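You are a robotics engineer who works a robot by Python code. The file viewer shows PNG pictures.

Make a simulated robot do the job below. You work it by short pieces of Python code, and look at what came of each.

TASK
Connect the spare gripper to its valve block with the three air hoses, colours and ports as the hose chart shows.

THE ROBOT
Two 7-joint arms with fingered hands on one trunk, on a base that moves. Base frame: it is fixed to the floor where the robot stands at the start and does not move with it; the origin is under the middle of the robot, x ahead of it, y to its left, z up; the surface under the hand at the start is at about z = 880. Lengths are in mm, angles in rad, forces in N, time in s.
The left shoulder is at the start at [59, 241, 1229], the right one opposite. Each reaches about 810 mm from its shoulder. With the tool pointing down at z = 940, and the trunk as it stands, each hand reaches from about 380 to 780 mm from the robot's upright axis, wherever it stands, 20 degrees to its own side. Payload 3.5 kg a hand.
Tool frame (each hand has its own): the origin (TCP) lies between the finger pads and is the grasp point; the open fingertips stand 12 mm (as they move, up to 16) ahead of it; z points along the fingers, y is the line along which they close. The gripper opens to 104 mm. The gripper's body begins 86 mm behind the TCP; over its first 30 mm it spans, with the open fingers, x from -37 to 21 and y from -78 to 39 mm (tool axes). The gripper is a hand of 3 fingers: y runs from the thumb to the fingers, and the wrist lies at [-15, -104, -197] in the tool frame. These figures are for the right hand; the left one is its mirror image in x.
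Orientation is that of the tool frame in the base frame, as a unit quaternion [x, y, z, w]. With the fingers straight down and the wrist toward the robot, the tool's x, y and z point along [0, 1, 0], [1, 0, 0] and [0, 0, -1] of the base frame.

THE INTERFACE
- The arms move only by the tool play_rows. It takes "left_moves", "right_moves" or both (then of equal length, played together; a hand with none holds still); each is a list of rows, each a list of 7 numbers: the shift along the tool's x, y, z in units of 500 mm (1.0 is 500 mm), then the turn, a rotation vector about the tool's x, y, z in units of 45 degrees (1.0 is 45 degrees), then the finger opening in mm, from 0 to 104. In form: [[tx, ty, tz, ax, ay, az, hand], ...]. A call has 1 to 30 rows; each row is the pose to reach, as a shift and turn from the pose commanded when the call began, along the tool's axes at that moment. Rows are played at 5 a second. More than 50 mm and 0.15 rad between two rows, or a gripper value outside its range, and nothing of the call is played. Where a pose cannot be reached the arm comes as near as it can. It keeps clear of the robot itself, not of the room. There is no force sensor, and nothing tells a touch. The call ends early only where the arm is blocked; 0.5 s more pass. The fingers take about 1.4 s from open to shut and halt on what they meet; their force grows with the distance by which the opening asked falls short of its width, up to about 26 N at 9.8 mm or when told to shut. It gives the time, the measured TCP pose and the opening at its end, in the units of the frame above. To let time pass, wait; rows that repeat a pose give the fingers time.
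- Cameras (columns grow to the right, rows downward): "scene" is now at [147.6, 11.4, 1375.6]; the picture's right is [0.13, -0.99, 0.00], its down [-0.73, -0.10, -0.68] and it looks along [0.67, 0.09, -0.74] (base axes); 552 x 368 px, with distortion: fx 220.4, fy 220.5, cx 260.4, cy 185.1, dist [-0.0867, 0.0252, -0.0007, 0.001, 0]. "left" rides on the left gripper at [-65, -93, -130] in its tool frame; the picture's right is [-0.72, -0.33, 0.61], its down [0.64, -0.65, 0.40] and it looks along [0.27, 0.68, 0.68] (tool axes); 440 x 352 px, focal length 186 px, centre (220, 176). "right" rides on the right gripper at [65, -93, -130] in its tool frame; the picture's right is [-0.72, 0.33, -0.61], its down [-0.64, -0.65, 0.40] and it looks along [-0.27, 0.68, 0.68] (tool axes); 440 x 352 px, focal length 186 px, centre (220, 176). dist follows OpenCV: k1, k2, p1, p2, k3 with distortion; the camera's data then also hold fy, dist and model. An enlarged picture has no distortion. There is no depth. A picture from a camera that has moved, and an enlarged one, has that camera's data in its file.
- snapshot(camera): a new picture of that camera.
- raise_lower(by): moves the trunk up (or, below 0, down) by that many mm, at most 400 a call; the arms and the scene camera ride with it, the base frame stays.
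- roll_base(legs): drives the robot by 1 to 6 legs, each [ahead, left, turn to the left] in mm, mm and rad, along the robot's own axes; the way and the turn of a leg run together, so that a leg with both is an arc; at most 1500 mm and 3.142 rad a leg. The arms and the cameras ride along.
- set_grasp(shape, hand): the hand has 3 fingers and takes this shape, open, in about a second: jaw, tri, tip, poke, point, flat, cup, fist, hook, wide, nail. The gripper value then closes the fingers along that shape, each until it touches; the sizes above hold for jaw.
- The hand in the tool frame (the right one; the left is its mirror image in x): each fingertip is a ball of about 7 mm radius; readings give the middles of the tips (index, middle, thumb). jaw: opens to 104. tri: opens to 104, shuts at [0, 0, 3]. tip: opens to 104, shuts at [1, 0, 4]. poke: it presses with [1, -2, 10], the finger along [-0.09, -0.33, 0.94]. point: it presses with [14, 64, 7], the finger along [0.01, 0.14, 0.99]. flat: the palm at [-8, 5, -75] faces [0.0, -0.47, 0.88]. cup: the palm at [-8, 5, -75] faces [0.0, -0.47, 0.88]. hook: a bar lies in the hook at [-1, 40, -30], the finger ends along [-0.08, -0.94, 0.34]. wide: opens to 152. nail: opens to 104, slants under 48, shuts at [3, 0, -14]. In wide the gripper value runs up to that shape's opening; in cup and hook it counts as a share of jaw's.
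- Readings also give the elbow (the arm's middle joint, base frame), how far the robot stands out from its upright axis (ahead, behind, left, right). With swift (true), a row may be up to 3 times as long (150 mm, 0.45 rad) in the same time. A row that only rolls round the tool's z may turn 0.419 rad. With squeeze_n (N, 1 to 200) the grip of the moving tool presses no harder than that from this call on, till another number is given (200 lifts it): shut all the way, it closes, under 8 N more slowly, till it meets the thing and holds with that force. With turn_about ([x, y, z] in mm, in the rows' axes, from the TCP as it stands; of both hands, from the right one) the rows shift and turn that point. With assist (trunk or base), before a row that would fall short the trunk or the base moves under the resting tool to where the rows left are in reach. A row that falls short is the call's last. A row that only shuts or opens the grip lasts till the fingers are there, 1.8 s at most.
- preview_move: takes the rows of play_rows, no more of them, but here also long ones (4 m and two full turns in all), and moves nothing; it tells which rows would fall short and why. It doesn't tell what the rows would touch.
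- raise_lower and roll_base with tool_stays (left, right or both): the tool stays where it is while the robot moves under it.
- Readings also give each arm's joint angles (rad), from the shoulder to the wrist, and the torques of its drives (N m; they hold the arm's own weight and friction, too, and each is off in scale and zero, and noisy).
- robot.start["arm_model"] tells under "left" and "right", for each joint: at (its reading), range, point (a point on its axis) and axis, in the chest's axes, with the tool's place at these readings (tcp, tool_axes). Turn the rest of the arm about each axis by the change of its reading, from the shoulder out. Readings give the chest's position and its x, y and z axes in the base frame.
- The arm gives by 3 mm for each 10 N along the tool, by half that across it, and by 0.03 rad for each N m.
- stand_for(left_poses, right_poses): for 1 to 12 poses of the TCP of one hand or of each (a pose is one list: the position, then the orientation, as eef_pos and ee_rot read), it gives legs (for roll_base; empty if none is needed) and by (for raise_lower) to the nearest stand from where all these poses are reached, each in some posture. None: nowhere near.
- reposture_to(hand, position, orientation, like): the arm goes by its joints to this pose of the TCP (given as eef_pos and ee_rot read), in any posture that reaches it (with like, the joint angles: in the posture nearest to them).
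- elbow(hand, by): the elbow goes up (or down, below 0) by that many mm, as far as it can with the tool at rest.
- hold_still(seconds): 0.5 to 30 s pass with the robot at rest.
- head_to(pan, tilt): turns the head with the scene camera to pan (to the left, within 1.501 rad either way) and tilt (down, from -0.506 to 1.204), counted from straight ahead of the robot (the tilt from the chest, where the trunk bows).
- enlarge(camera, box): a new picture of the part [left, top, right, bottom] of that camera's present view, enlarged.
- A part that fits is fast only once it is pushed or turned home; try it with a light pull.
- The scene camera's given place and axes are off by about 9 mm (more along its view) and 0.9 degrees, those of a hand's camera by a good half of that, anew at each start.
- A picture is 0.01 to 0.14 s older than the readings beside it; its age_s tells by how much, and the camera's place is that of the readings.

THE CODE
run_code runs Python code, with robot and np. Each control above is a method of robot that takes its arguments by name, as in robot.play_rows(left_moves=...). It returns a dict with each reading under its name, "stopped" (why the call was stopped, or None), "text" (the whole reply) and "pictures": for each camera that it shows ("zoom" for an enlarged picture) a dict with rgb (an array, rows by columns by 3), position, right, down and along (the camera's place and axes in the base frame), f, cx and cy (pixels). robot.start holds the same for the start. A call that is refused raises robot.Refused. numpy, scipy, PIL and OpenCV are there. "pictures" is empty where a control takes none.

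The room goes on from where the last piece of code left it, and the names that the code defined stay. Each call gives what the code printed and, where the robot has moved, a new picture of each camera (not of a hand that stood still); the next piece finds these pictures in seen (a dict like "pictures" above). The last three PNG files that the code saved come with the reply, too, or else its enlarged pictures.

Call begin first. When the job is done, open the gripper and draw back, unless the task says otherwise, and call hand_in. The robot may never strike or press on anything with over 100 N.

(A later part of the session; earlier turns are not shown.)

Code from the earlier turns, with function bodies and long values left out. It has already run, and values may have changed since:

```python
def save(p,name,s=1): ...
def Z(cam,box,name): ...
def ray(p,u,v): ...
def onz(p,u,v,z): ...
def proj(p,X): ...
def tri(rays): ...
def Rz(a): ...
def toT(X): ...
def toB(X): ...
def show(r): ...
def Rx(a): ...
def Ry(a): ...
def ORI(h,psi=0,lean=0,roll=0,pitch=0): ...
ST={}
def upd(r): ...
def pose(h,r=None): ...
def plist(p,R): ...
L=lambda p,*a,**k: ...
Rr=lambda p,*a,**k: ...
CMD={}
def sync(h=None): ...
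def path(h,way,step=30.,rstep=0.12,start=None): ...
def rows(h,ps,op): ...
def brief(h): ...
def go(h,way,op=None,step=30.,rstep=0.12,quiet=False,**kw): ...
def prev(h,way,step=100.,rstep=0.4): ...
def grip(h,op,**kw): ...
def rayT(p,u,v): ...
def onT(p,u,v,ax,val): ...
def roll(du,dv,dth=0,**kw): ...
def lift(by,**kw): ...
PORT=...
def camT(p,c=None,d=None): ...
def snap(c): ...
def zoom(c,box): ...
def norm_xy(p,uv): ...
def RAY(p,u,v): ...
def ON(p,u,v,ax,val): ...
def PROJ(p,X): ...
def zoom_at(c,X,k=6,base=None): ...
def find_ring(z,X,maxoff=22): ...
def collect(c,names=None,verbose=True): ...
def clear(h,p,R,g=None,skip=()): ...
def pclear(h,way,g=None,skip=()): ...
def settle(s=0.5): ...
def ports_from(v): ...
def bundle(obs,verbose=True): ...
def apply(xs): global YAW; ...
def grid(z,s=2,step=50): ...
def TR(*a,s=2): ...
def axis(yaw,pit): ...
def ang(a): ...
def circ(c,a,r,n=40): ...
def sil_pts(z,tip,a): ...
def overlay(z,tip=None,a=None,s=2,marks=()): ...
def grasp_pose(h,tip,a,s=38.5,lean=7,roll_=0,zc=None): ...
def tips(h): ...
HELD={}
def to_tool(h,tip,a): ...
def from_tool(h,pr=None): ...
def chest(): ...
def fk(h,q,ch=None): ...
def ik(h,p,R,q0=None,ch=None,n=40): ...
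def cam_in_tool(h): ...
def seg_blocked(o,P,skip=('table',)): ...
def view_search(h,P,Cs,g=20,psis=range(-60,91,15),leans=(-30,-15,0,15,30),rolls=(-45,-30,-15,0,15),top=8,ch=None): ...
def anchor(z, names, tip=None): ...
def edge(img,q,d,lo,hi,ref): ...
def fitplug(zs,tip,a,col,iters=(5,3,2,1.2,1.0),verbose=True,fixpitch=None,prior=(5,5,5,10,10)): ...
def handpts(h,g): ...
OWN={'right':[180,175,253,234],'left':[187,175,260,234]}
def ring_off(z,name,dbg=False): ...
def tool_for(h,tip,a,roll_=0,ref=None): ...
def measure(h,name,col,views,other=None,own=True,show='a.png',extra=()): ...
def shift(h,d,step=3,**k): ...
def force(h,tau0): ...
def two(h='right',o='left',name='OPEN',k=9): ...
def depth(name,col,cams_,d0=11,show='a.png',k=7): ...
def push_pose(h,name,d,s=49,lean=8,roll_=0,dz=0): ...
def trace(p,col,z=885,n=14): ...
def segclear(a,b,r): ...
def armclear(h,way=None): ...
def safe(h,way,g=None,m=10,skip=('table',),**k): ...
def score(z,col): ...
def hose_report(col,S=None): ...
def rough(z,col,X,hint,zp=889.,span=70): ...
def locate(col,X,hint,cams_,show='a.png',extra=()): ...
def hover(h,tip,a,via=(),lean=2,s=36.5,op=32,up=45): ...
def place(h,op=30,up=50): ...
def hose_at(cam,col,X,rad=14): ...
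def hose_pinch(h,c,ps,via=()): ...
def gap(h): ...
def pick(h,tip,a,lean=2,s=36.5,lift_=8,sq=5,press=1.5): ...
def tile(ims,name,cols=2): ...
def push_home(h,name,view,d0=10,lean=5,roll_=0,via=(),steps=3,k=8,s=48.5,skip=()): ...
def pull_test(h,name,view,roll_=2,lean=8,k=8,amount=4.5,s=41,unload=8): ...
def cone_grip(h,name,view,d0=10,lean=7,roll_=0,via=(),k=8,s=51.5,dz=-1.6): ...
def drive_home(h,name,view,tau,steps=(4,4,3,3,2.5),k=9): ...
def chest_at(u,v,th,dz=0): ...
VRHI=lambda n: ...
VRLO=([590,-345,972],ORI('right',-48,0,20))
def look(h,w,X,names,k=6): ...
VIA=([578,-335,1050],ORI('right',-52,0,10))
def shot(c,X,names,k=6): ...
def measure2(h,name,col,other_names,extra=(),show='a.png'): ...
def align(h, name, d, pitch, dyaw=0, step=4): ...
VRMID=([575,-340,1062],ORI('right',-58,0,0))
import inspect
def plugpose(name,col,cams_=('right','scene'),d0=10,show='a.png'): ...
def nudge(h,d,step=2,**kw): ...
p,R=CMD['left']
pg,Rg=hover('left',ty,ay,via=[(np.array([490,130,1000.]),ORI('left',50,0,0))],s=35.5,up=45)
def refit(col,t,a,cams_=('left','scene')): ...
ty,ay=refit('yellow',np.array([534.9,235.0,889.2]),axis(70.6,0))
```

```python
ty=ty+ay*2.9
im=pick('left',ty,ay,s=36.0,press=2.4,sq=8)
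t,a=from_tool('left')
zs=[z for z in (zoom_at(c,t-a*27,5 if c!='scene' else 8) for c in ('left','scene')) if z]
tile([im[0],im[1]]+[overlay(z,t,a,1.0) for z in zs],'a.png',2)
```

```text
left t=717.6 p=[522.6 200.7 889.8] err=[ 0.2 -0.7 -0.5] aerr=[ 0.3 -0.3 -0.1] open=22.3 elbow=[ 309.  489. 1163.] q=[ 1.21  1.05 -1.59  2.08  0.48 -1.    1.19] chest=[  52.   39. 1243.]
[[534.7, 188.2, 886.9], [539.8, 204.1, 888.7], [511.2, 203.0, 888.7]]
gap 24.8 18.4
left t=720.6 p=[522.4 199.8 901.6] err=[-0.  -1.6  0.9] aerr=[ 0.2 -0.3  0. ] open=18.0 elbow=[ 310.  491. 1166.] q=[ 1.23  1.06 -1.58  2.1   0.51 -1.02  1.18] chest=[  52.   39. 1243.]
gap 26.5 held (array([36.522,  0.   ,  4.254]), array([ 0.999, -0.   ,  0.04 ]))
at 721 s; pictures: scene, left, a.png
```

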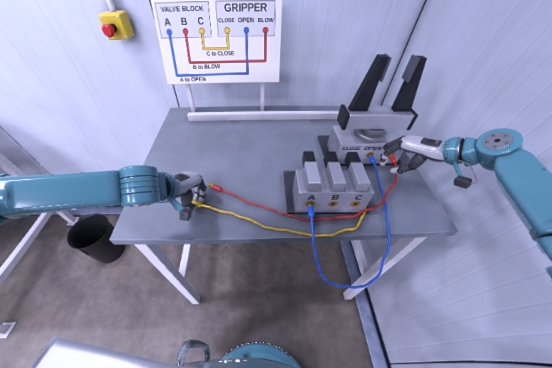

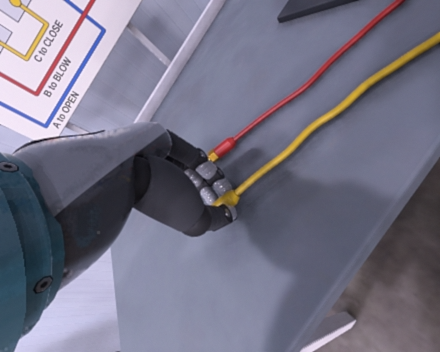

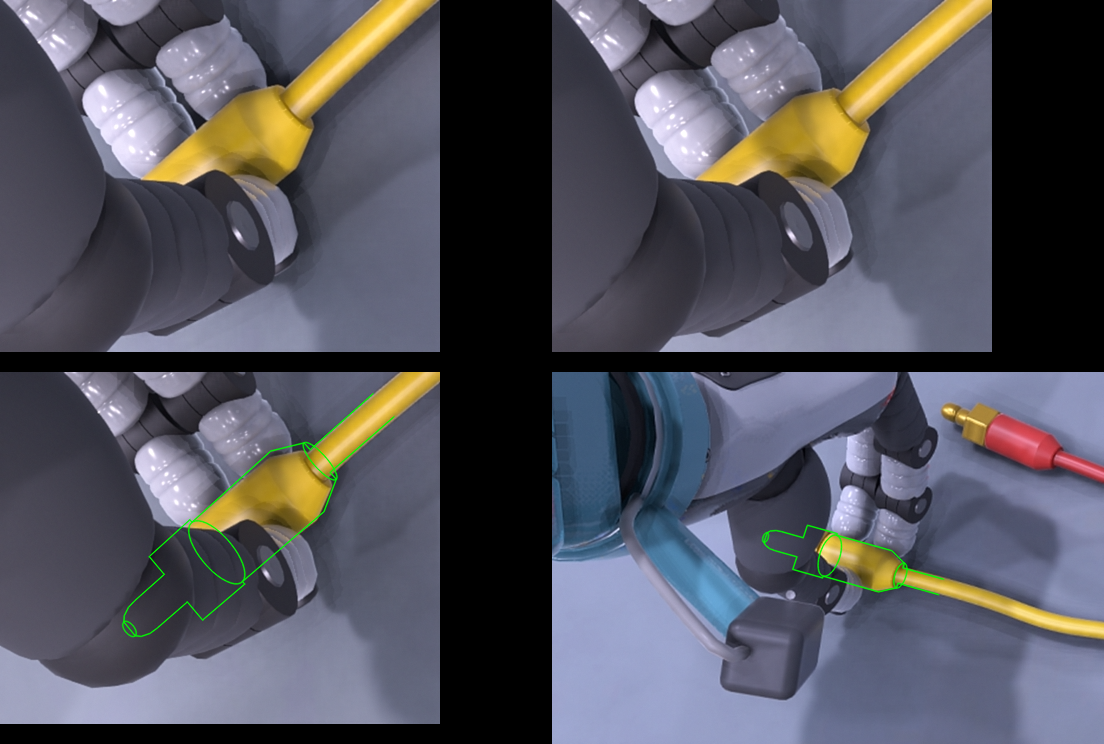

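```python
way=[(np.array([515,180,935.]),ORI('left',62,2,-2)),(np.array([485,110,960.]),ORI('left',40,1,0)),(np.array([450,30,972.]),ORI('left',15,0,3))]
safe('left',way,step=14,rstep=0.06,quiet=True); settle(); brief('left'); print(gap('left'))
t,a=from_tool('left')
zs=[z for z in (zoom_at(c,t-a*27,5 if c!='scene' else 8) for c in ('left','scene')) if z]
tile([overlay(z,t,a,1.0) for z in zs]+[overlay(zoom_at('scene',np.array([430,-80,900.]),2.5),s=1.2)],'a.png',3)
```

```text
clear hand (79.0, 'valve', 7) arm ((181, 'table'), np.float64(0.0))
left t=725.2 p=[450.5  28.7 972.3] err=[ 0.5 -1.3  0.3] aerr=[-0.1 -0.3  0.2] open=17.3 elbow=[ 388.  396. 1205.] q=[ 1.55  0.69 -1.64  2.    1.28 -0.89  0.24] chest=[  53.   41. 1242.]
26.6
at 725 s; pictures: scene, left, a.png
```

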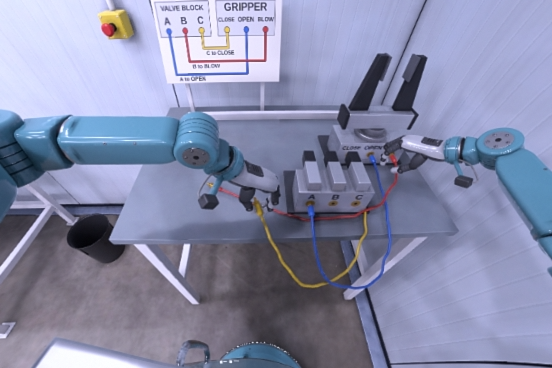

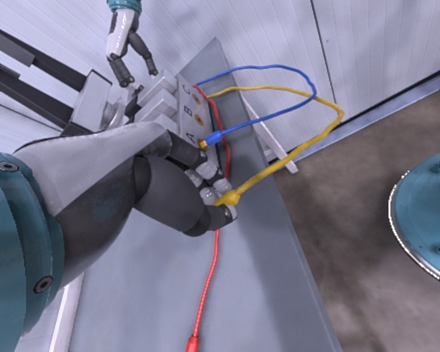

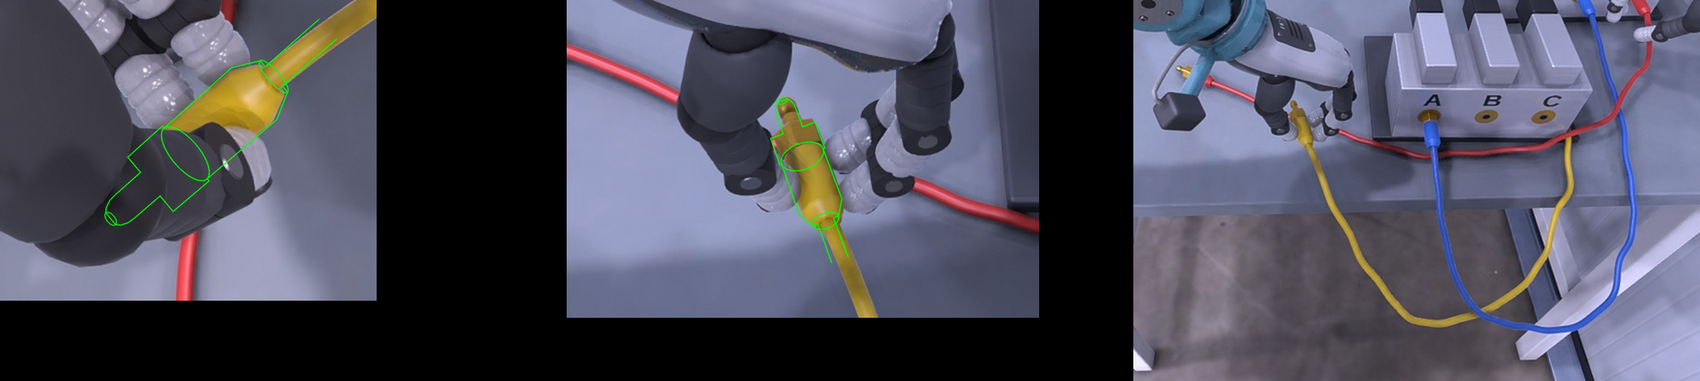

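```python
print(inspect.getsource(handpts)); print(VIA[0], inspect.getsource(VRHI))
def hh(pl,pr,gl=24,gr=20):
    A=handpts('left',gl); B=handpts('right',gr); WA=pl[0]+A[:,:3]@pl[1].T; WB=pr[0]+B[:,:3]@pr[1].T
    D=np.linalg.norm(WA[:,None]-WB[None],axis=2)-A[:,3][:,None]-B[:,3][None]
    return round(D.min(),1)
aC=axis(YAW['C'],0); aB=axis(YAW['B'],0)
PC=tool_for('left',PORT['C']-aC*5,axis(YAW['C'],4),8)
for nm,V in (('lo',VRLO),('mid',VRMID),('hiC',VRHI('C'))):
    print(nm,np.array(V[0])+V[1]@np.array([65,-93,-130]),hh(PC,(np.array(V[0],float),V[1])))
prev('left',[(np.array([430,-100,980.]),ORI('left',0,0,6)),(PC[0]+[-15,0,40],PC[1]),PC,(PC[0]+aC*14,PC[1])])
print(HELD['left'])
```

```text
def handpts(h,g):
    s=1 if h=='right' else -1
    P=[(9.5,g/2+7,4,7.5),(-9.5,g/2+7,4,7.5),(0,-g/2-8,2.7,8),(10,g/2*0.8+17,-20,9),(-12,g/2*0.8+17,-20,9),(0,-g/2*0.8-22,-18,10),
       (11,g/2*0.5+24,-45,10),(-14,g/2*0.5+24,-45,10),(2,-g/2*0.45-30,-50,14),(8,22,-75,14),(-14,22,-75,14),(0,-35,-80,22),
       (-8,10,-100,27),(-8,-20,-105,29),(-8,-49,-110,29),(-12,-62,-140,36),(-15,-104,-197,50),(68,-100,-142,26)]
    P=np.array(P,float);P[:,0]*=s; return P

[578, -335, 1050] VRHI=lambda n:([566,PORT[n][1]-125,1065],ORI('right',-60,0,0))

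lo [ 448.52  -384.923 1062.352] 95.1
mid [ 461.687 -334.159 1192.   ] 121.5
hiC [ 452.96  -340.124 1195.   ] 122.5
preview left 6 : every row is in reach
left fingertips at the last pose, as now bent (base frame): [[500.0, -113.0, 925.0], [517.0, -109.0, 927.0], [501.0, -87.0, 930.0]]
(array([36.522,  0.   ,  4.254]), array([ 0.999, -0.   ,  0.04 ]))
at 725 s; pictures: scene
```

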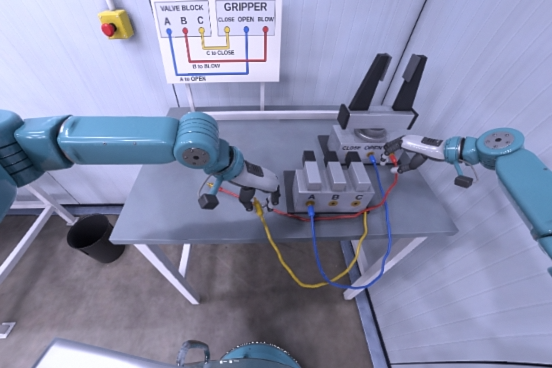

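```python
PC=tool_for('left',PORT['C']-aC*22,axis(YAW['C'],0),8)
way=[(np.array([432,-40,982.]),ORI('left',4,0,6)),(np.array([425,-120,984.]),ORI('left',0,0,8))]
safe('left',way,step=12,rstep=0.06,quiet=True); settle(); brief('left'); print(gap('left'))
A=[overlay(zoom_at('scene',np.array([410,-160,900.]),2.5),s=1.2),overlay(zoom('left',OWN['left']),s=1.1)]
way=[(np.array([425,-190,978.]),None),(PC[0]+[0,0,25],PC[1])]
safe('left',way,step=10,rstep=0.06,quiet=True); settle(); brief('left'); print(gap('left'))
A+=[overlay(zoom_at('scene',np.array([410,-160,900.]),2.5),s=1.2),overlay(zoom('left',OWN['left']),s=1.1)]
tile(A,'a.png',2); snap('right'); 
```

```text
clear hand (33.6, 'plugA', 1) arm ((151, 'solA'), np.float64(0.1))
left t=729.0 p=[ 424.3 -121.   983.7] err=[-0.7 -1.  -0.3] aerr=[-0.2 -0.2 -0. ] open=12.4 elbow=[ 412.  234. 1216.] q=[ 1.59  0.14 -1.62  1.54  1.48 -1.    0.01] chest=[  54.   39. 1243.]
25.4
clear hand (38.0, 'valve', 4) arm ((122, 'solB'), np.float64(0.2))
left t=732.3 p=[ 430.6 -225.6  957.7] err=[ 0.2 -2.  -1.3] aerr=[-0.  -0.4  0.3] open=12.6 elbow=[ 373.  122. 1194.] q=[ 1.51 -0.26 -1.61  1.    1.48 -0.99 -0.19] chest=[  54.   39. 1243.]
25.0
at 732 s; pictures: scene, left, a.png
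```

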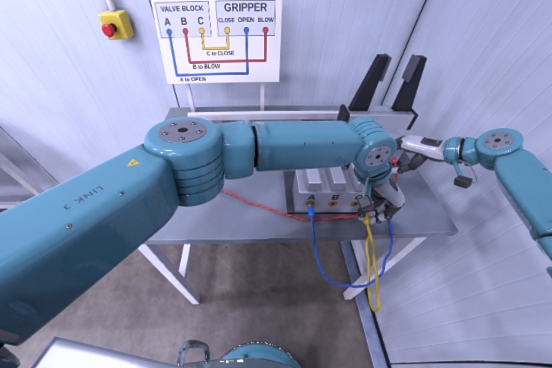

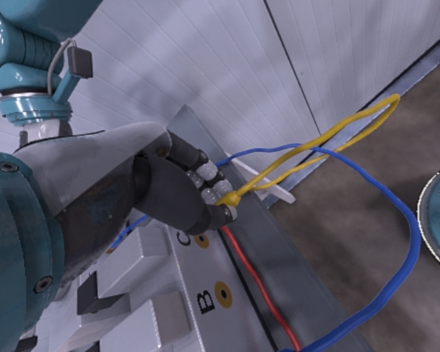

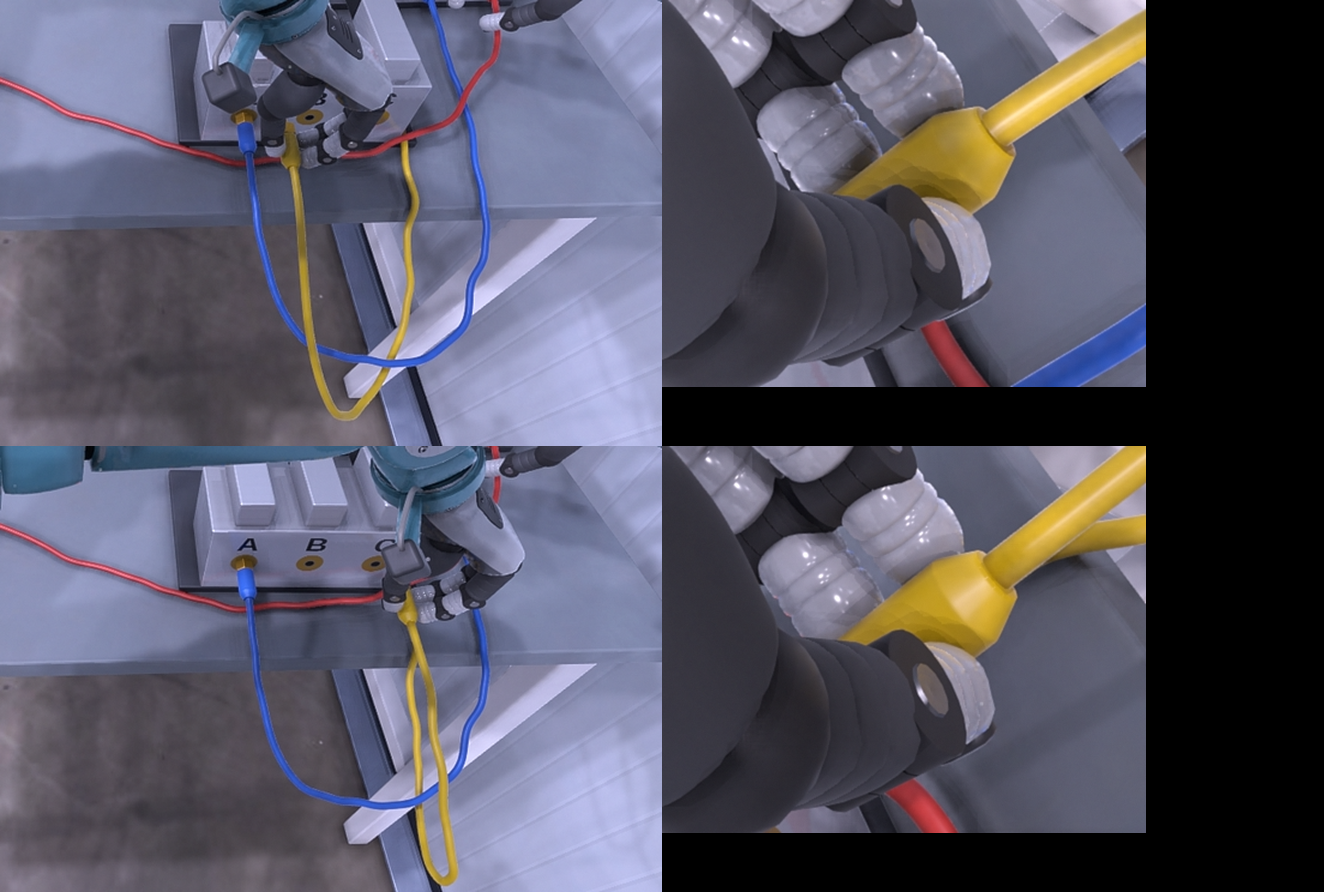

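```python
t,a=from_tool('left'); print(t,ang(a))
zs=[zoom_at('right',t-a*20,3.5),zoom_at('scene',t-a*25,9),zoom_at('left',t-a*30,4)]
tile([overlay(z,t,a,1.2,['C']) for z in zs]+[snap('right')['rgb']],'a.png',2)
```

```text
[ 467.254 -226.129  955.194] (np.float64(-1.3818843609986915), np.float64(0.391771479247033))
Traceback (most recent call last):
  File "code154", line 3, in <module>
    tile([overlay(z,t,a,1.2,['C']) for z in zs]+[snap('right')['rgb']],'a.png',2)
          ~~~~~~~^^^^^^^^^^^^^^^^^
  File "code28", line 14, in overlay
    im=np.array(Image.fromarray(z['rgb']).resize((int(z['rgb'].shape[1]*s),int(z['rgb'].shape[0]*s)),Image.LANCZOS))
                                ~^^^^^^^
TypeError: 'NoneType' object is not subscriptable
at 732 s; pictures: 1620_zoom.png, 1622_zoom.png
```

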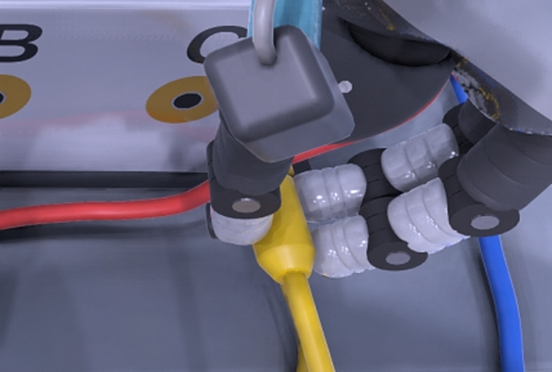

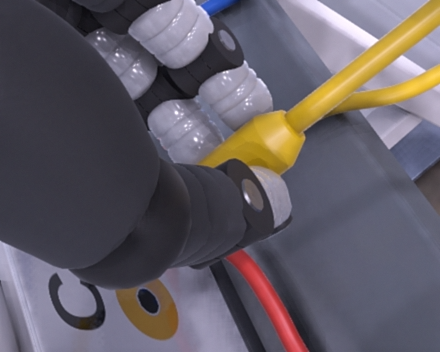

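```python
CR=np.array([[-0.72,0.33,-0.61],[-0.64,-0.65,0.40],[-0.27,0.68,0.68]])
def rproj(V,X):
    p,R=np.array(V[0],float),V[1]; c=p+R@np.array([65,-93,-130.]); d=CR@(R.T@(np.array(X)-c)); return np.array([220+186*d[0]/d[2],176+186*d[1]/d[2]]).round(0),c.round(0)
def occl(c,X,pl,g=13):
    A=handpts('left',g); W=pl[0]+A[:,:3]@pl[1].T; d=X-c; L=np.linalg.norm(d); d=d/L
    s=np.clip((W-c)@d,0,L); return round((np.linalg.norm(c+s[:,None]*d-W,axis=1)-A[:,3]).min(),1)
PC5=tool_for('left',PORT['C']-aC*4,axis(YAW['C'],0),8)
for pos,psi,ro in [([590,-345,972],-48,20),([575,-345,975],-35,20),([570,-350,975],-30,20),([580,-345,975],-30,20),([585,-350,985],-25,25),([575,-340,1062],-58,0),([575,-340,1040],-40,5),([590,-335,1030],-35,10),([600,-335,1000],-25,15)]:
    V=(np.array(pos,float),ORI('right',psi,0,ro))
    q,c=rproj(V,PORT['C']-aC*5); print(pos,psi,ro,'px',q,rproj(V,PORT['C']-aC*45+[0,0,20])[0],'cam',c,'occl',occl(c,PORT['C']-aC*8,PC5),'hh',hh(PC5,V),clear('right',*V,20))
```

```text
[590, -345, 972] -48 20 px [ 33. 117.] [-58.  65.] cam [ 449. -385. 1062.] occl 8.1 hh 94.7 (38.4, 'plugOPEN', 1)
[575, -345, 975] -35 20 px [ 91. 122.] [45. 81.] cam [ 446. -416. 1065.] occl 8.4 hh 108.8 (36.1, 'wall', 16)
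[570, -350, 975] -30 20 px [109. 123.] [72. 85.] cam [ 448. -432. 1065.] occl 9.2 hh 106.6 (24.5, 'wall', 16)
[580, -345, 975] -30 20 px [ 98. 120.] [57. 80.] cam [ 458. -427. 1065.] occl 10.4 hh 111.9 (29.5, 'wall', 16)
[585, -350, 985] -25 25 px [ 97. 128.] [62. 89.] cam [ 467. -449. 1064.] occl 12.0 hh 118.7 (7.8, 'wall', 16)
[575, -340, 1062] -58 0 px [ 48. 178.] [-12. 178.] cam [ 462. -334. 1192.] occl 1.4 hh 115.8 (86.8, 'solC', 0)
[575, -340, 1040] -40 5 px [ 79. 153.] [ 31. 133.] cam [ 458. -378. 1161.] occl 7.1 hh 112.0 (75.6, 'solC', 0)
[590, -335, 1030] -35 10 px [ 68. 149.] [ 17. 122.] cam [ 471. -391. 1142.] occl 9.4 hh 121.3 (67.8, 'solC', 0)
[600, -335, 1000] -25 15 px [ 84. 128.] [41. 90.] cam [ 489. -419. 1102.] occl 14.2 hh 124.3 (46.4, 'wall', 16)
at 732 s; pictures: none, as the robot has not moved
```

```python
brief('right')
VC=(np.array([575,-340,980.]),ORI('right',-37,0,18))
print(pclear('right',[VC]),armclear('right',[VC]),armclear('right',[(None,None)])); prev('right',[VC])
```

```text
right t=732.3 p=[ 591.  -345.   969.2] err=[ 1.  -0.  -2.8] aerr=[-0.1  0.2  0. ] open=20.4 elbow=[ 206. -410. 1110.] q=[ 1.01  0.69 -0.63  1.02  1.7  -1.06 -1.03] chest=[  54.   39. 1243.]
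(42.5, 'plugOPEN', 1) ((48, 'wall'), np.float64(0.1)) ((58, 'wall'), np.float64(0.1))
preview right 1 : every row is in reach
right fingertips at the last pose, as now bent (base frame): [[642.0, -159.0, 979.0], [659.0, -166.0, 979.0], [638.0, -194.0, 969.0]]
at 732 s; pictures: scene
```

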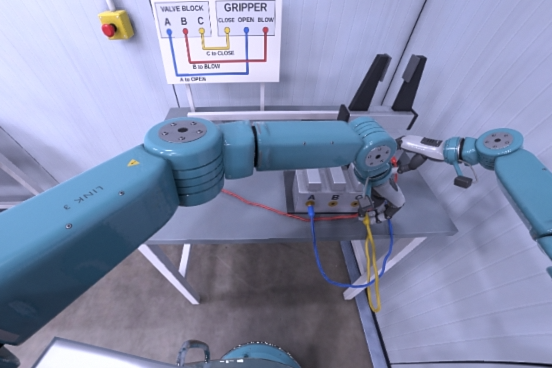

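```python
go('right',[VC],step=10,rstep=0.06); settle(); brief('right')
t,a=from_tool('left')
zs=[zoom_at('right',t-a*20,3.0),zoom_at('scene',t-a*25,9),zoom_at('left',t-a*30,4)]
tile([overlay(z,t,a,1.2,['C']) for z in zs if z],'a.png',3)
```

```text
right t=733.5 p=[ 575.4 -339.4  978.7] err=[ 0.4  0.6 -1.3] aerr=[0.1 0.  0.2] open=20.4 elbow=[ 221. -407. 1123.] q=[ 1.09  0.65 -0.64  0.9   1.75 -1.26 -1.2 ] chest=[  54.   38. 1243.]
right t=734.0 p=[ 575.5 -339.6  978.8] err=[ 0.5  0.4 -1.2] aerr=[0.1 0.  0.2] open=20.4 elbow=[ 221. -407. 1123.] q=[ 1.09  0.65 -0.64  0.9   1.75 -1.26 -1.2 ] chest=[  54.   38. 1243.]
at 734 s; pictures: scene, right, a.png
```

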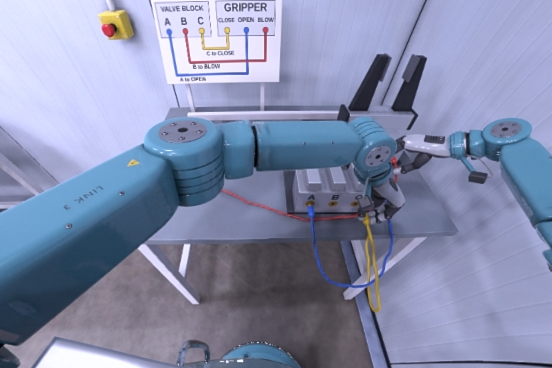

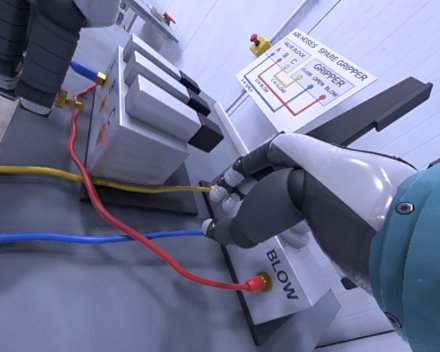

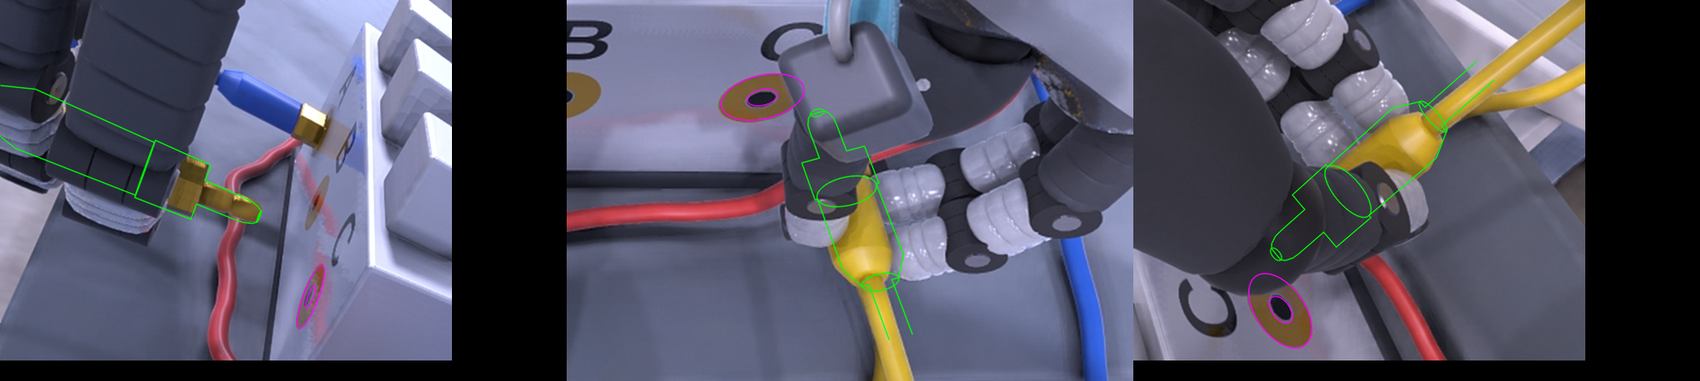

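```python
def measure2(h,name,col,other_names,extra=(),show='a.png',scene_names=None):
    o='right' if h=='left' else 'left'; t,a=from_tool(h); an=axis(YAW[name],0)
    zs=[shot(o,t-a*8,other_names,6),shot('scene',t-a*25,scene_names or [name,'C','B'],9),shot(h,t-a*42,[],6)]+list(extra)
    t,a=fitplug(zs,t,a,col,iters=(4,3,2,1.2,1.0),prior=(3,3,3,6,6)); HELD[h]=to_tool(h,t,a)
    d=t-PORT[name]; lat=np.cross([0,0,1.],an)
    print('along %.2f  lateral(left+) %.2f  height %.2f | yaw err %.2f pitch %.2f'%(d@an,d@lat,d[2],ang(a)[0]-YAW[name],ang(a)[1]),'held',HELD[h],'gap',gap(h))
    tile([overlay(z,t,a,1.2,[name]) for z in zs],show,3); return t,a
t,a=measure2('left','C','yellow',['C','B'],scene_names=['B','C'],show='b.png')
align('left','C',-12,1.0,step=5); brief('left')
t,a=measure2('left','C','yellow',['C','B'],scene_names=['B','C'])
```

```text
right no anchor
scene anchor B [-0.44  0.51]
left no anchor
   right off [ 0.1 -0.5] {'hex': (3, -0.39, 0.01), 'nose': (8, 0.06, 0.08), 'tip': (3, 0.0, 0.0)}
   scene off [-0.  0.] {'boot': (17, 0.03, 0.08), 'cone': (3, -0.01, 0.05)}
   left off [-0.1 -0.2] {'boot': (17, 0.08, 0.11), 'cone': (3, 0.05, 0.04)}
tip [ 467.1  -225.66  954.87] yaw,pitch [-2.52  2.68] sd [0.61 0.45 0.69 0.61 1.09]
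along -21.89  lateral(left+) -1.39  height 23.64 | yaw err -0.85 pitch 2.68 held (array([37.058,  0.06 ,  3.887]), array([ 1.   ,  0.014, -0.002])) gap 25.0
clear now (24.7, 'valve', 7) at 9 deep (3.7, 'valve', 7)
left t=735.5 p=[ 442.2 -224.2  935.7] err=[ 1.9 -1.2 -0.7] aerr=[ 0.2 -0.5  0.2] open=12.6 elbow=[ 368.  117. 1180.] q=[ 1.46 -0.29 -1.59  0.87  1.51 -0.98 -0.29] chest=[  54.   38. 1243.]
left t=736.1 p=[ 442.1 -224.   935.6] err=[ 1.7 -0.9 -0.8] aerr=[ 0.2 -0.5  0.2] open=12.6 elbow=[ 368.  117. 1180.] q=[ 1.46 -0.29 -1.6   0.88  1.5  -0.98 -0.28] chest=[  54.   38. 1243.]
right no anchor
scene anchor B [-0.34  0.48]
left no anchor
   right off [-0.1 -0.2] {'nose': (8, 0.01, 0.03), 'tip': (3, 0.0, 0.0)}
   scene off [-0.  0.] {'boot': (17, -0.0, 0.09), 'cone': (3, -0.05, 0.04)}
   left off [-0.4 -0.5] {'boot': (14, 0.04, 0.11), 'cone': (3, 0.01, 0.01)}
tip [ 477.95 -224.43  932.44] yaw,pitch [-1.08  2.28] sd [0.63 0.45 0.7  0.67 1.26]
along -11.08  lateral(left+) 0.16  height 1.21 | yaw err 0.59 pitch 2.28 held (array([35.783,  0.457,  3.838]), array([ 1.  ,  0.  , -0.02])) gap 25.0
at 736 s; pictures: scene, left, b.png, a.png
```

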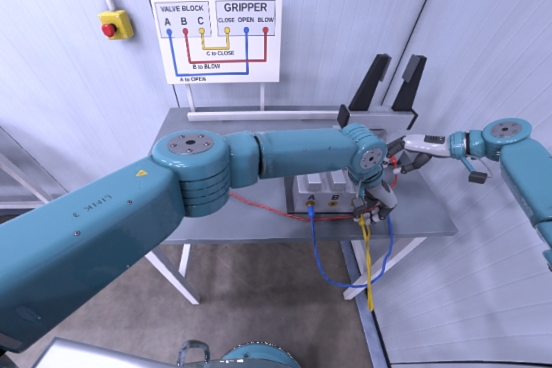

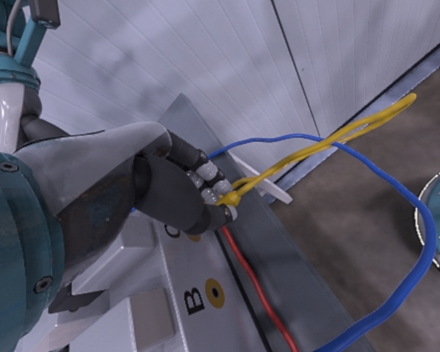

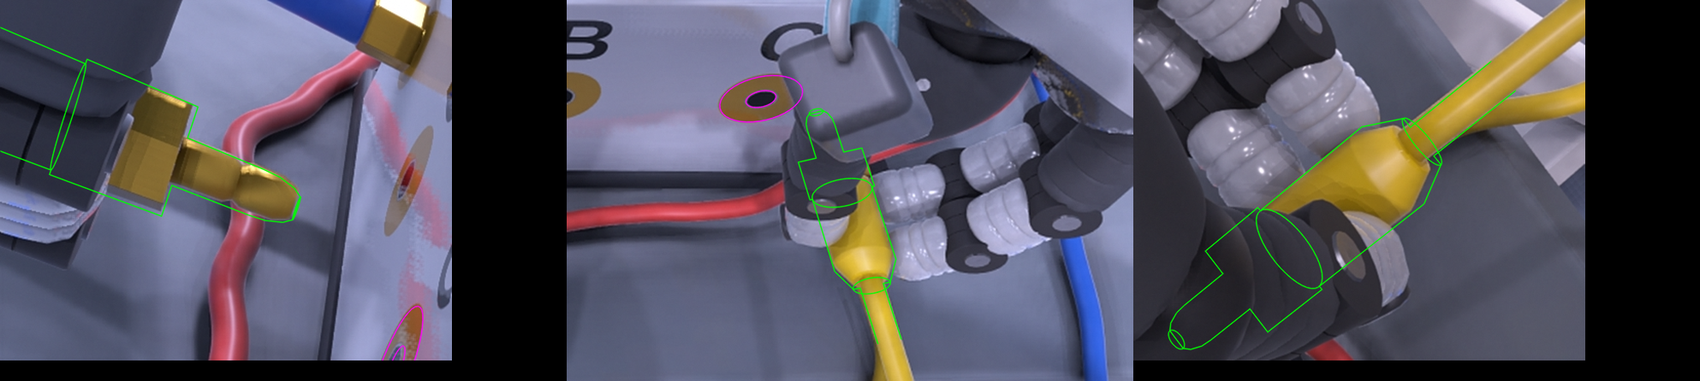

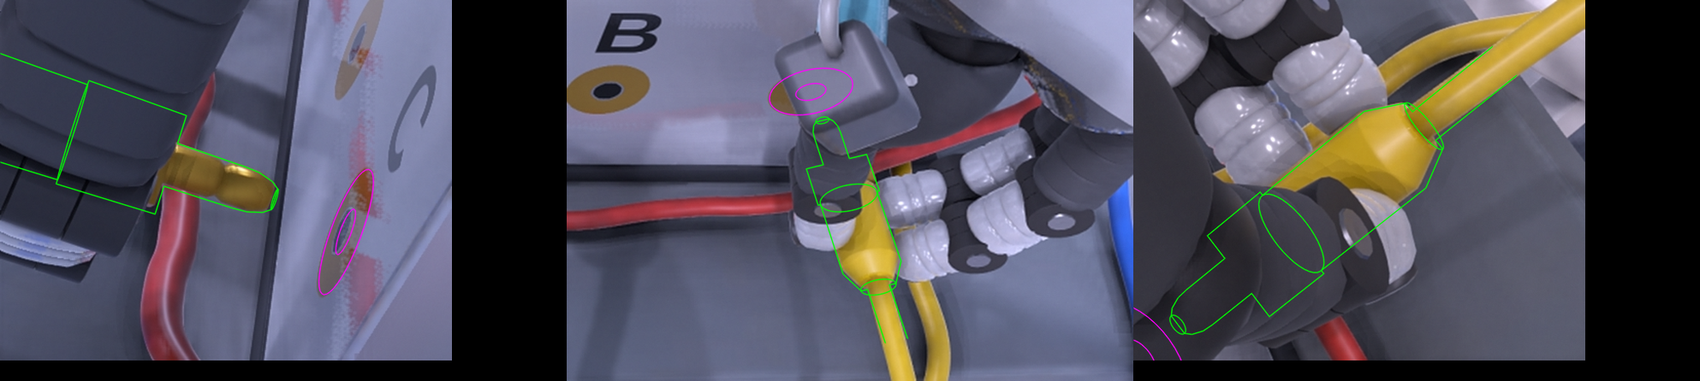

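```python
shift('left',aC*8+np.array([0,-0.1,-1.1]),step=3); settle(); brief('left')
t,a=from_tool('left')
zlo=shot('right',t-a*8,['C','B'],6); zlo9=zoom_at('right',PORT['C']-aC*6,10)
VC2=(np.array([595,-330,1045.]),ORI('right',-38,0,4))
print(rproj(VC2,PORT['C']-aC*5),occl(rproj(VC2,PORT['C'])[1],PORT['C']-aC*6,pose('left')),hh(pose('left'),VC2)); prev('right',[VC2])
look('right',[VC2],t-a*8,['C','B'])
t,a=measure2('left','C','yellow',['C','B'],scene_names=['B','C'],extra=[zlo])
tile([overlay(zlo9,t,a,1.6,['C']),overlay(zoom_at('right',PORT['C']-aC*6,12),t,a,1.6,['C'])],'b.png',2)
```

```text
left t=736.9 p=[ 448.8 -224.5  934.6] err=[ 0.4 -1.1 -0.7] aerr=[ 0.2 -0.5  0.3] open=12.6 elbow=[ 360.  108. 1176.] q=[ 1.45 -0.31 -1.58  0.82  1.52 -0.98 -0.33] chest=[  54.   38. 1243.]
left t=737.5 p=[ 448.7 -224.5  934.6] err=[ 0.3 -1.1 -0.7] aerr=[ 0.2 -0.5  0.2] open=12.6 elbow=[ 360.  108. 1176.] q=[ 1.45 -0.31 -1.58  0.82  1.52 -0.98 -0.33] chest=[  54.   39. 1243.]
right no anchor
(array([ 62., 156.]), array([ 481., -370., 1168.])) 10.5 122.3
preview right 1 : every row is in reach
right fingertips at the last pose, as now bent (base frame): [[659.0, -145.0, 1040.0], [676.0, -152.0, 1040.0], [654.0, -180.0, 1038.0]]
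right anchor None
right no anchor
scene anchor B [-0.38  0.47]
left no anchor
   right off [0.9 0.3] {'hex': (5, 0.05, 0.04), 'nose': (8, -0.03, 0.04), 'tip': (3, -0.03, 0.0)}
   scene off [ 0. -0.] {'boot': (17, -0.01, 0.09), 'cone': (3, -0.03, 0.02)}
   left off [0.5 0.6] {'boot': (16, 0.01, 0.08), 'cone': (3, 0.02, 0.02)}
   right off [-0.8 -0.4] {'boot': (3, -0.74, 0.45), 'nose': (7, -0.01, 0.12), 'tip': (3, 0.03, 0.0)}
tip [ 485.98 -225.21  931.5 ] yaw,pitch [-1.21  3.33] sd [0.45 0.35 0.54 0.3  0.45]
along -3.03  lateral(left+) -0.38  height 0.27 | yaw err 0.47 pitch 3.33 held (array([37.06 ,  0.941,  3.737]), array([ 0.999, -0.   , -0.039])) gap 25.0
at 739 s; pictures: scene, right, left, a.png, b.png
```

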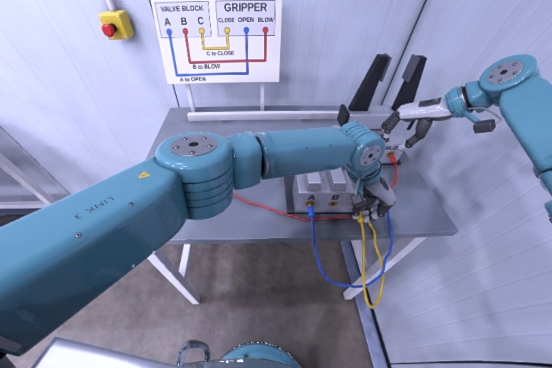

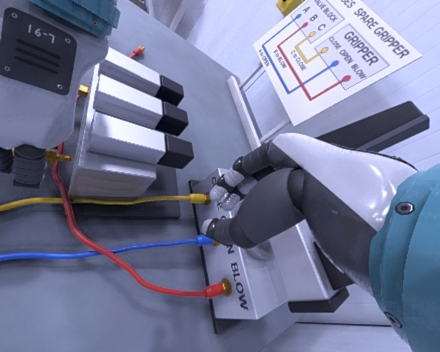

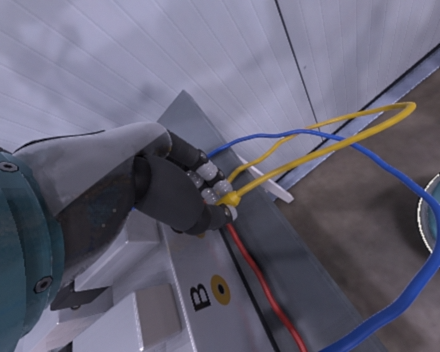

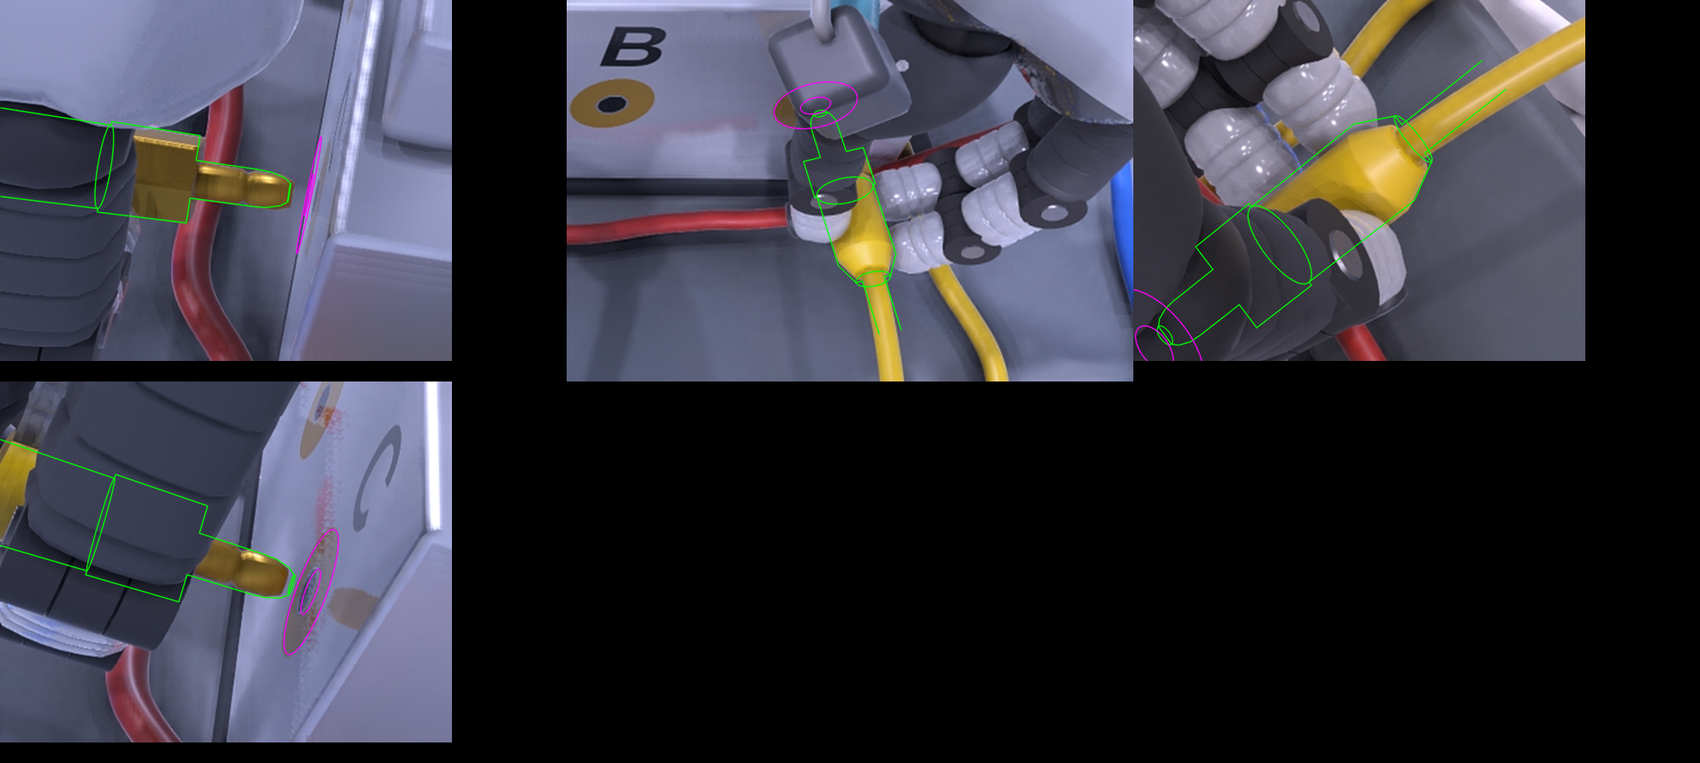

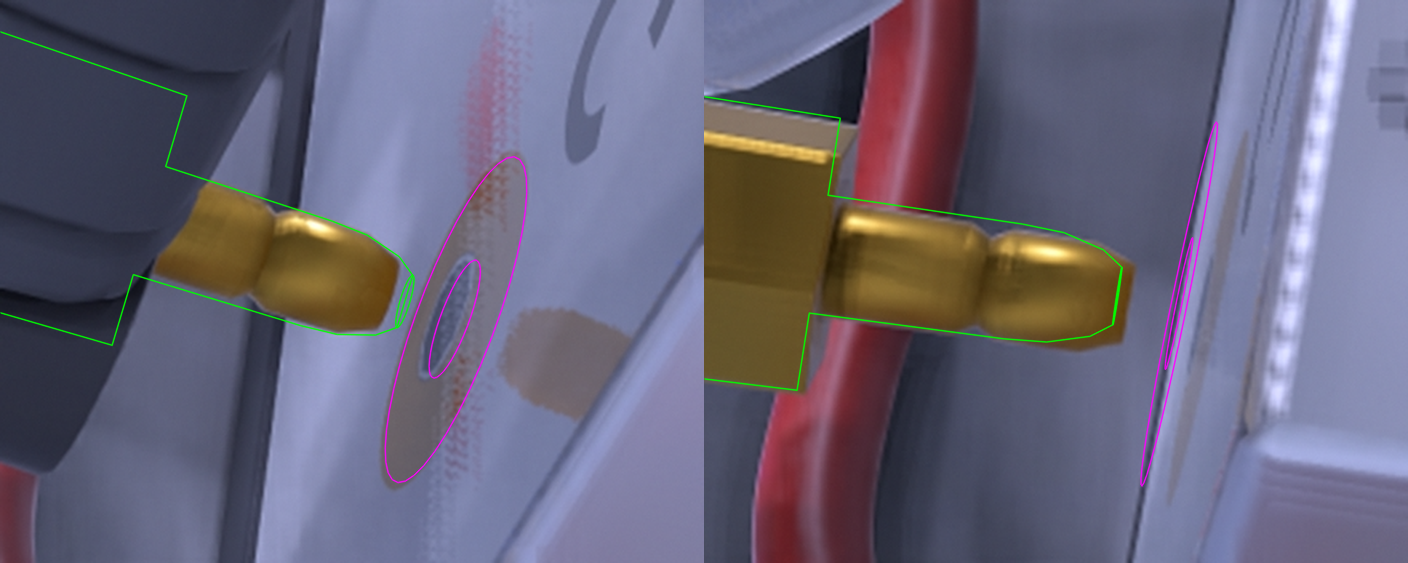

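```python
tauL=ST['left_joint torques']; ims=[]
shift('left',aC*4+np.array([0,0.2,-0.1]),step=1.5); print(force('left',tauL))
shift('left',aC*3.5,step=1.5); settle(); print(force('left',tauL)); two('left','right','C')
shift('left',aC*2.5+np.array([0,0.3,1.2]),step=1.5,squeeze_n=10); settle(); brief('left'); print(force('left',tauL)); two('left','right','C')
tile(ims,'a.png',2)
```

```text
left t=740.1 p=[ 453.7 -224.8  934.2] err=[ 1.3 -1.5 -1. ] aerr=[ 0.2 -0.5  0.3] open=12.6 elbow=[ 362.  106. 1181.] q=[ 1.45 -0.31 -1.58  0.79  1.52 -0.99 -0.35] chest=[  54.   38. 1243.]
[-0.4 -1.4 -0.8]
left t=741.0 p=[ 455.  -224.1  934.5] err=[-0.9 -0.7 -0.7] aerr=[ 0.2 -0.5  0.2] open=12.6 elbow=[ 362.  108. 1180.] q=[ 1.45 -0.32 -1.57  0.76  1.53 -0.99 -0.38] chest=[  54.   38. 1243.]
[1.4 0.5 0.3]
left t=742.4 p=[ 457.7 -225.5  934.7] err=[-0.6 -2.3 -1.7] aerr=[ 0.2 -0.2  0. ] open=12.8 elbow=[ 358.  106. 1179.] q=[ 1.45 -0.33 -1.56  0.74  1.54 -1.   -0.4 ] chest=[  54.   38. 1243.]
left t=743.0 p=[ 457.7 -225.5  934.6] err=[-0.6 -2.3 -1.8] aerr=[ 0.2 -0.2  0. ] open=12.8 elbow=[ 358.  106. 1179.] q=[ 1.45 -0.33 -1.56  0.74  1.54 -1.   -0.4 ] chest=[  54.   38. 1243.]
[ 3.5 -0.6 -0.4]
at 743 s; pictures: scene, left, a.png
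```

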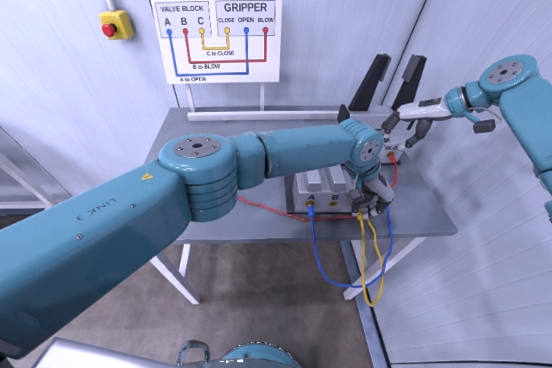

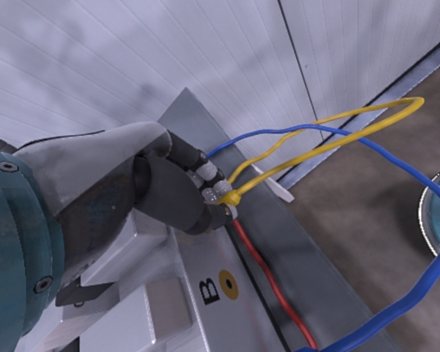

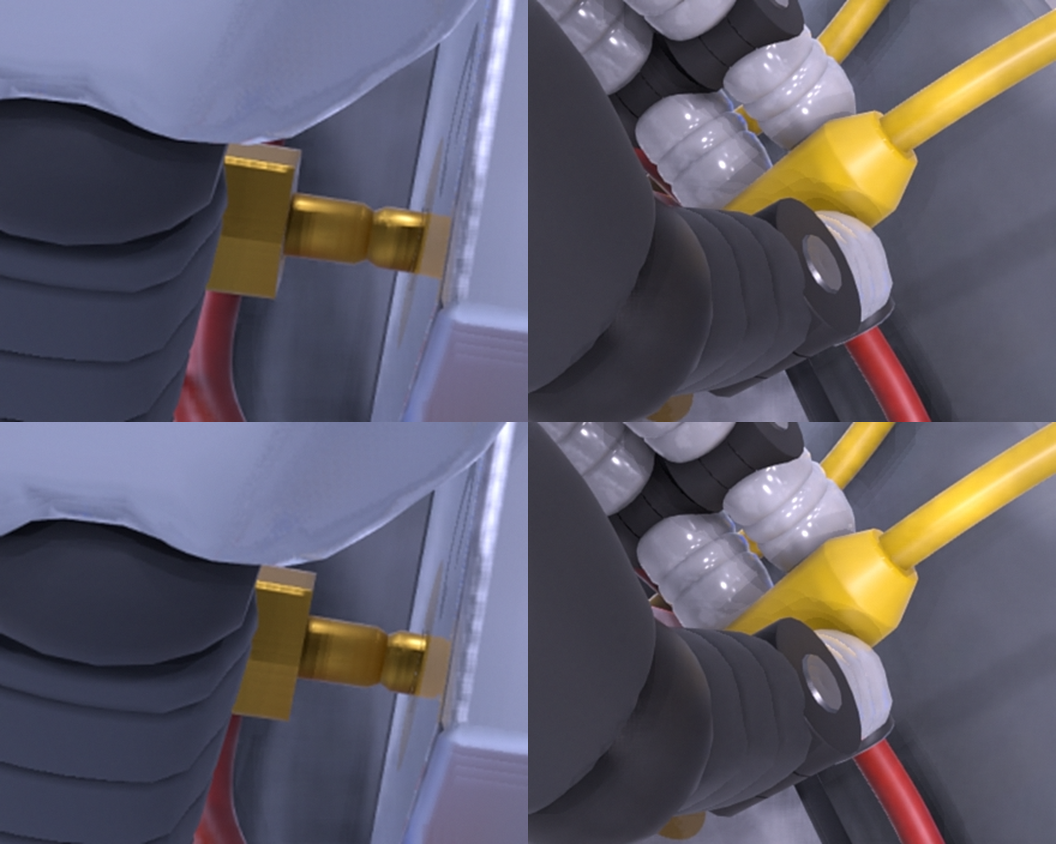

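```python
ims=[]
shift('left',aC*2.7+[0,0.3,0.5],step=1.5,squeeze_n=11); print(force('left',tauL)); two('left','right','C')
shift('left',aC*2.7,step=1.5,squeeze_n=13); print(force('left',tauL)); two('left','right','C')
shift('left',aC*2.7,step=1.5,squeeze_n=15); settle(); brief('left'); print(force('left',tauL)); two('left','right','C')
tile(ims[::2]+ims[1::2],'a.png',3)
```

```text
left t=743.7 p=[ 458.4 -225.5  935.8] err=[-2.7 -2.6 -1.1] aerr=[ 0.1 -0.2 -0.1] open=12.0 elbow=[ 357.  103. 1179.] q=[ 1.44 -0.34 -1.55  0.72  1.55 -1.   -0.42] chest=[  54.   39. 1242.]
[ 6.1 -0.7 -1.1]
left t=744.5 p=[ 461.5 -224.   936.2] err=[-2.3 -0.9 -0.7] aerr=[ 0.1 -0.2 -0.1] open=11.9 elbow=[ 357.  102. 1180.] q=[ 1.44 -0.34 -1.55  0.7   1.55 -1.   -0.44] chest=[  53.   40. 1242.]
[ 6.4 -0.8 -1.3]
left t=745.2 p=[ 463.4 -225.6  936.4] err=[-3.1 -2.5 -0.5] aerr=[ 0.3  0.2 -0.1] open=12.1 elbow=[ 353.   98. 1177.] q=[ 1.44 -0.35 -1.54  0.68  1.56 -1.01 -0.45] chest=[  53.   40. 1242.]
left t=745.8 p=[ 463.4 -225.7  936.4] err=[-3.1 -2.6 -0.5] aerr=[ 0.3  0.2 -0.1] open=12.2 elbow=[ 353.   98. 1177.] q=[ 1.44 -0.35 -1.54  0.68  1.56 -1.01 -0.45] chest=[  53.   40. 1242.]
[ 8.4 -1.6 -1.4]
at 746 s; pictures: scene, left, a.png
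```

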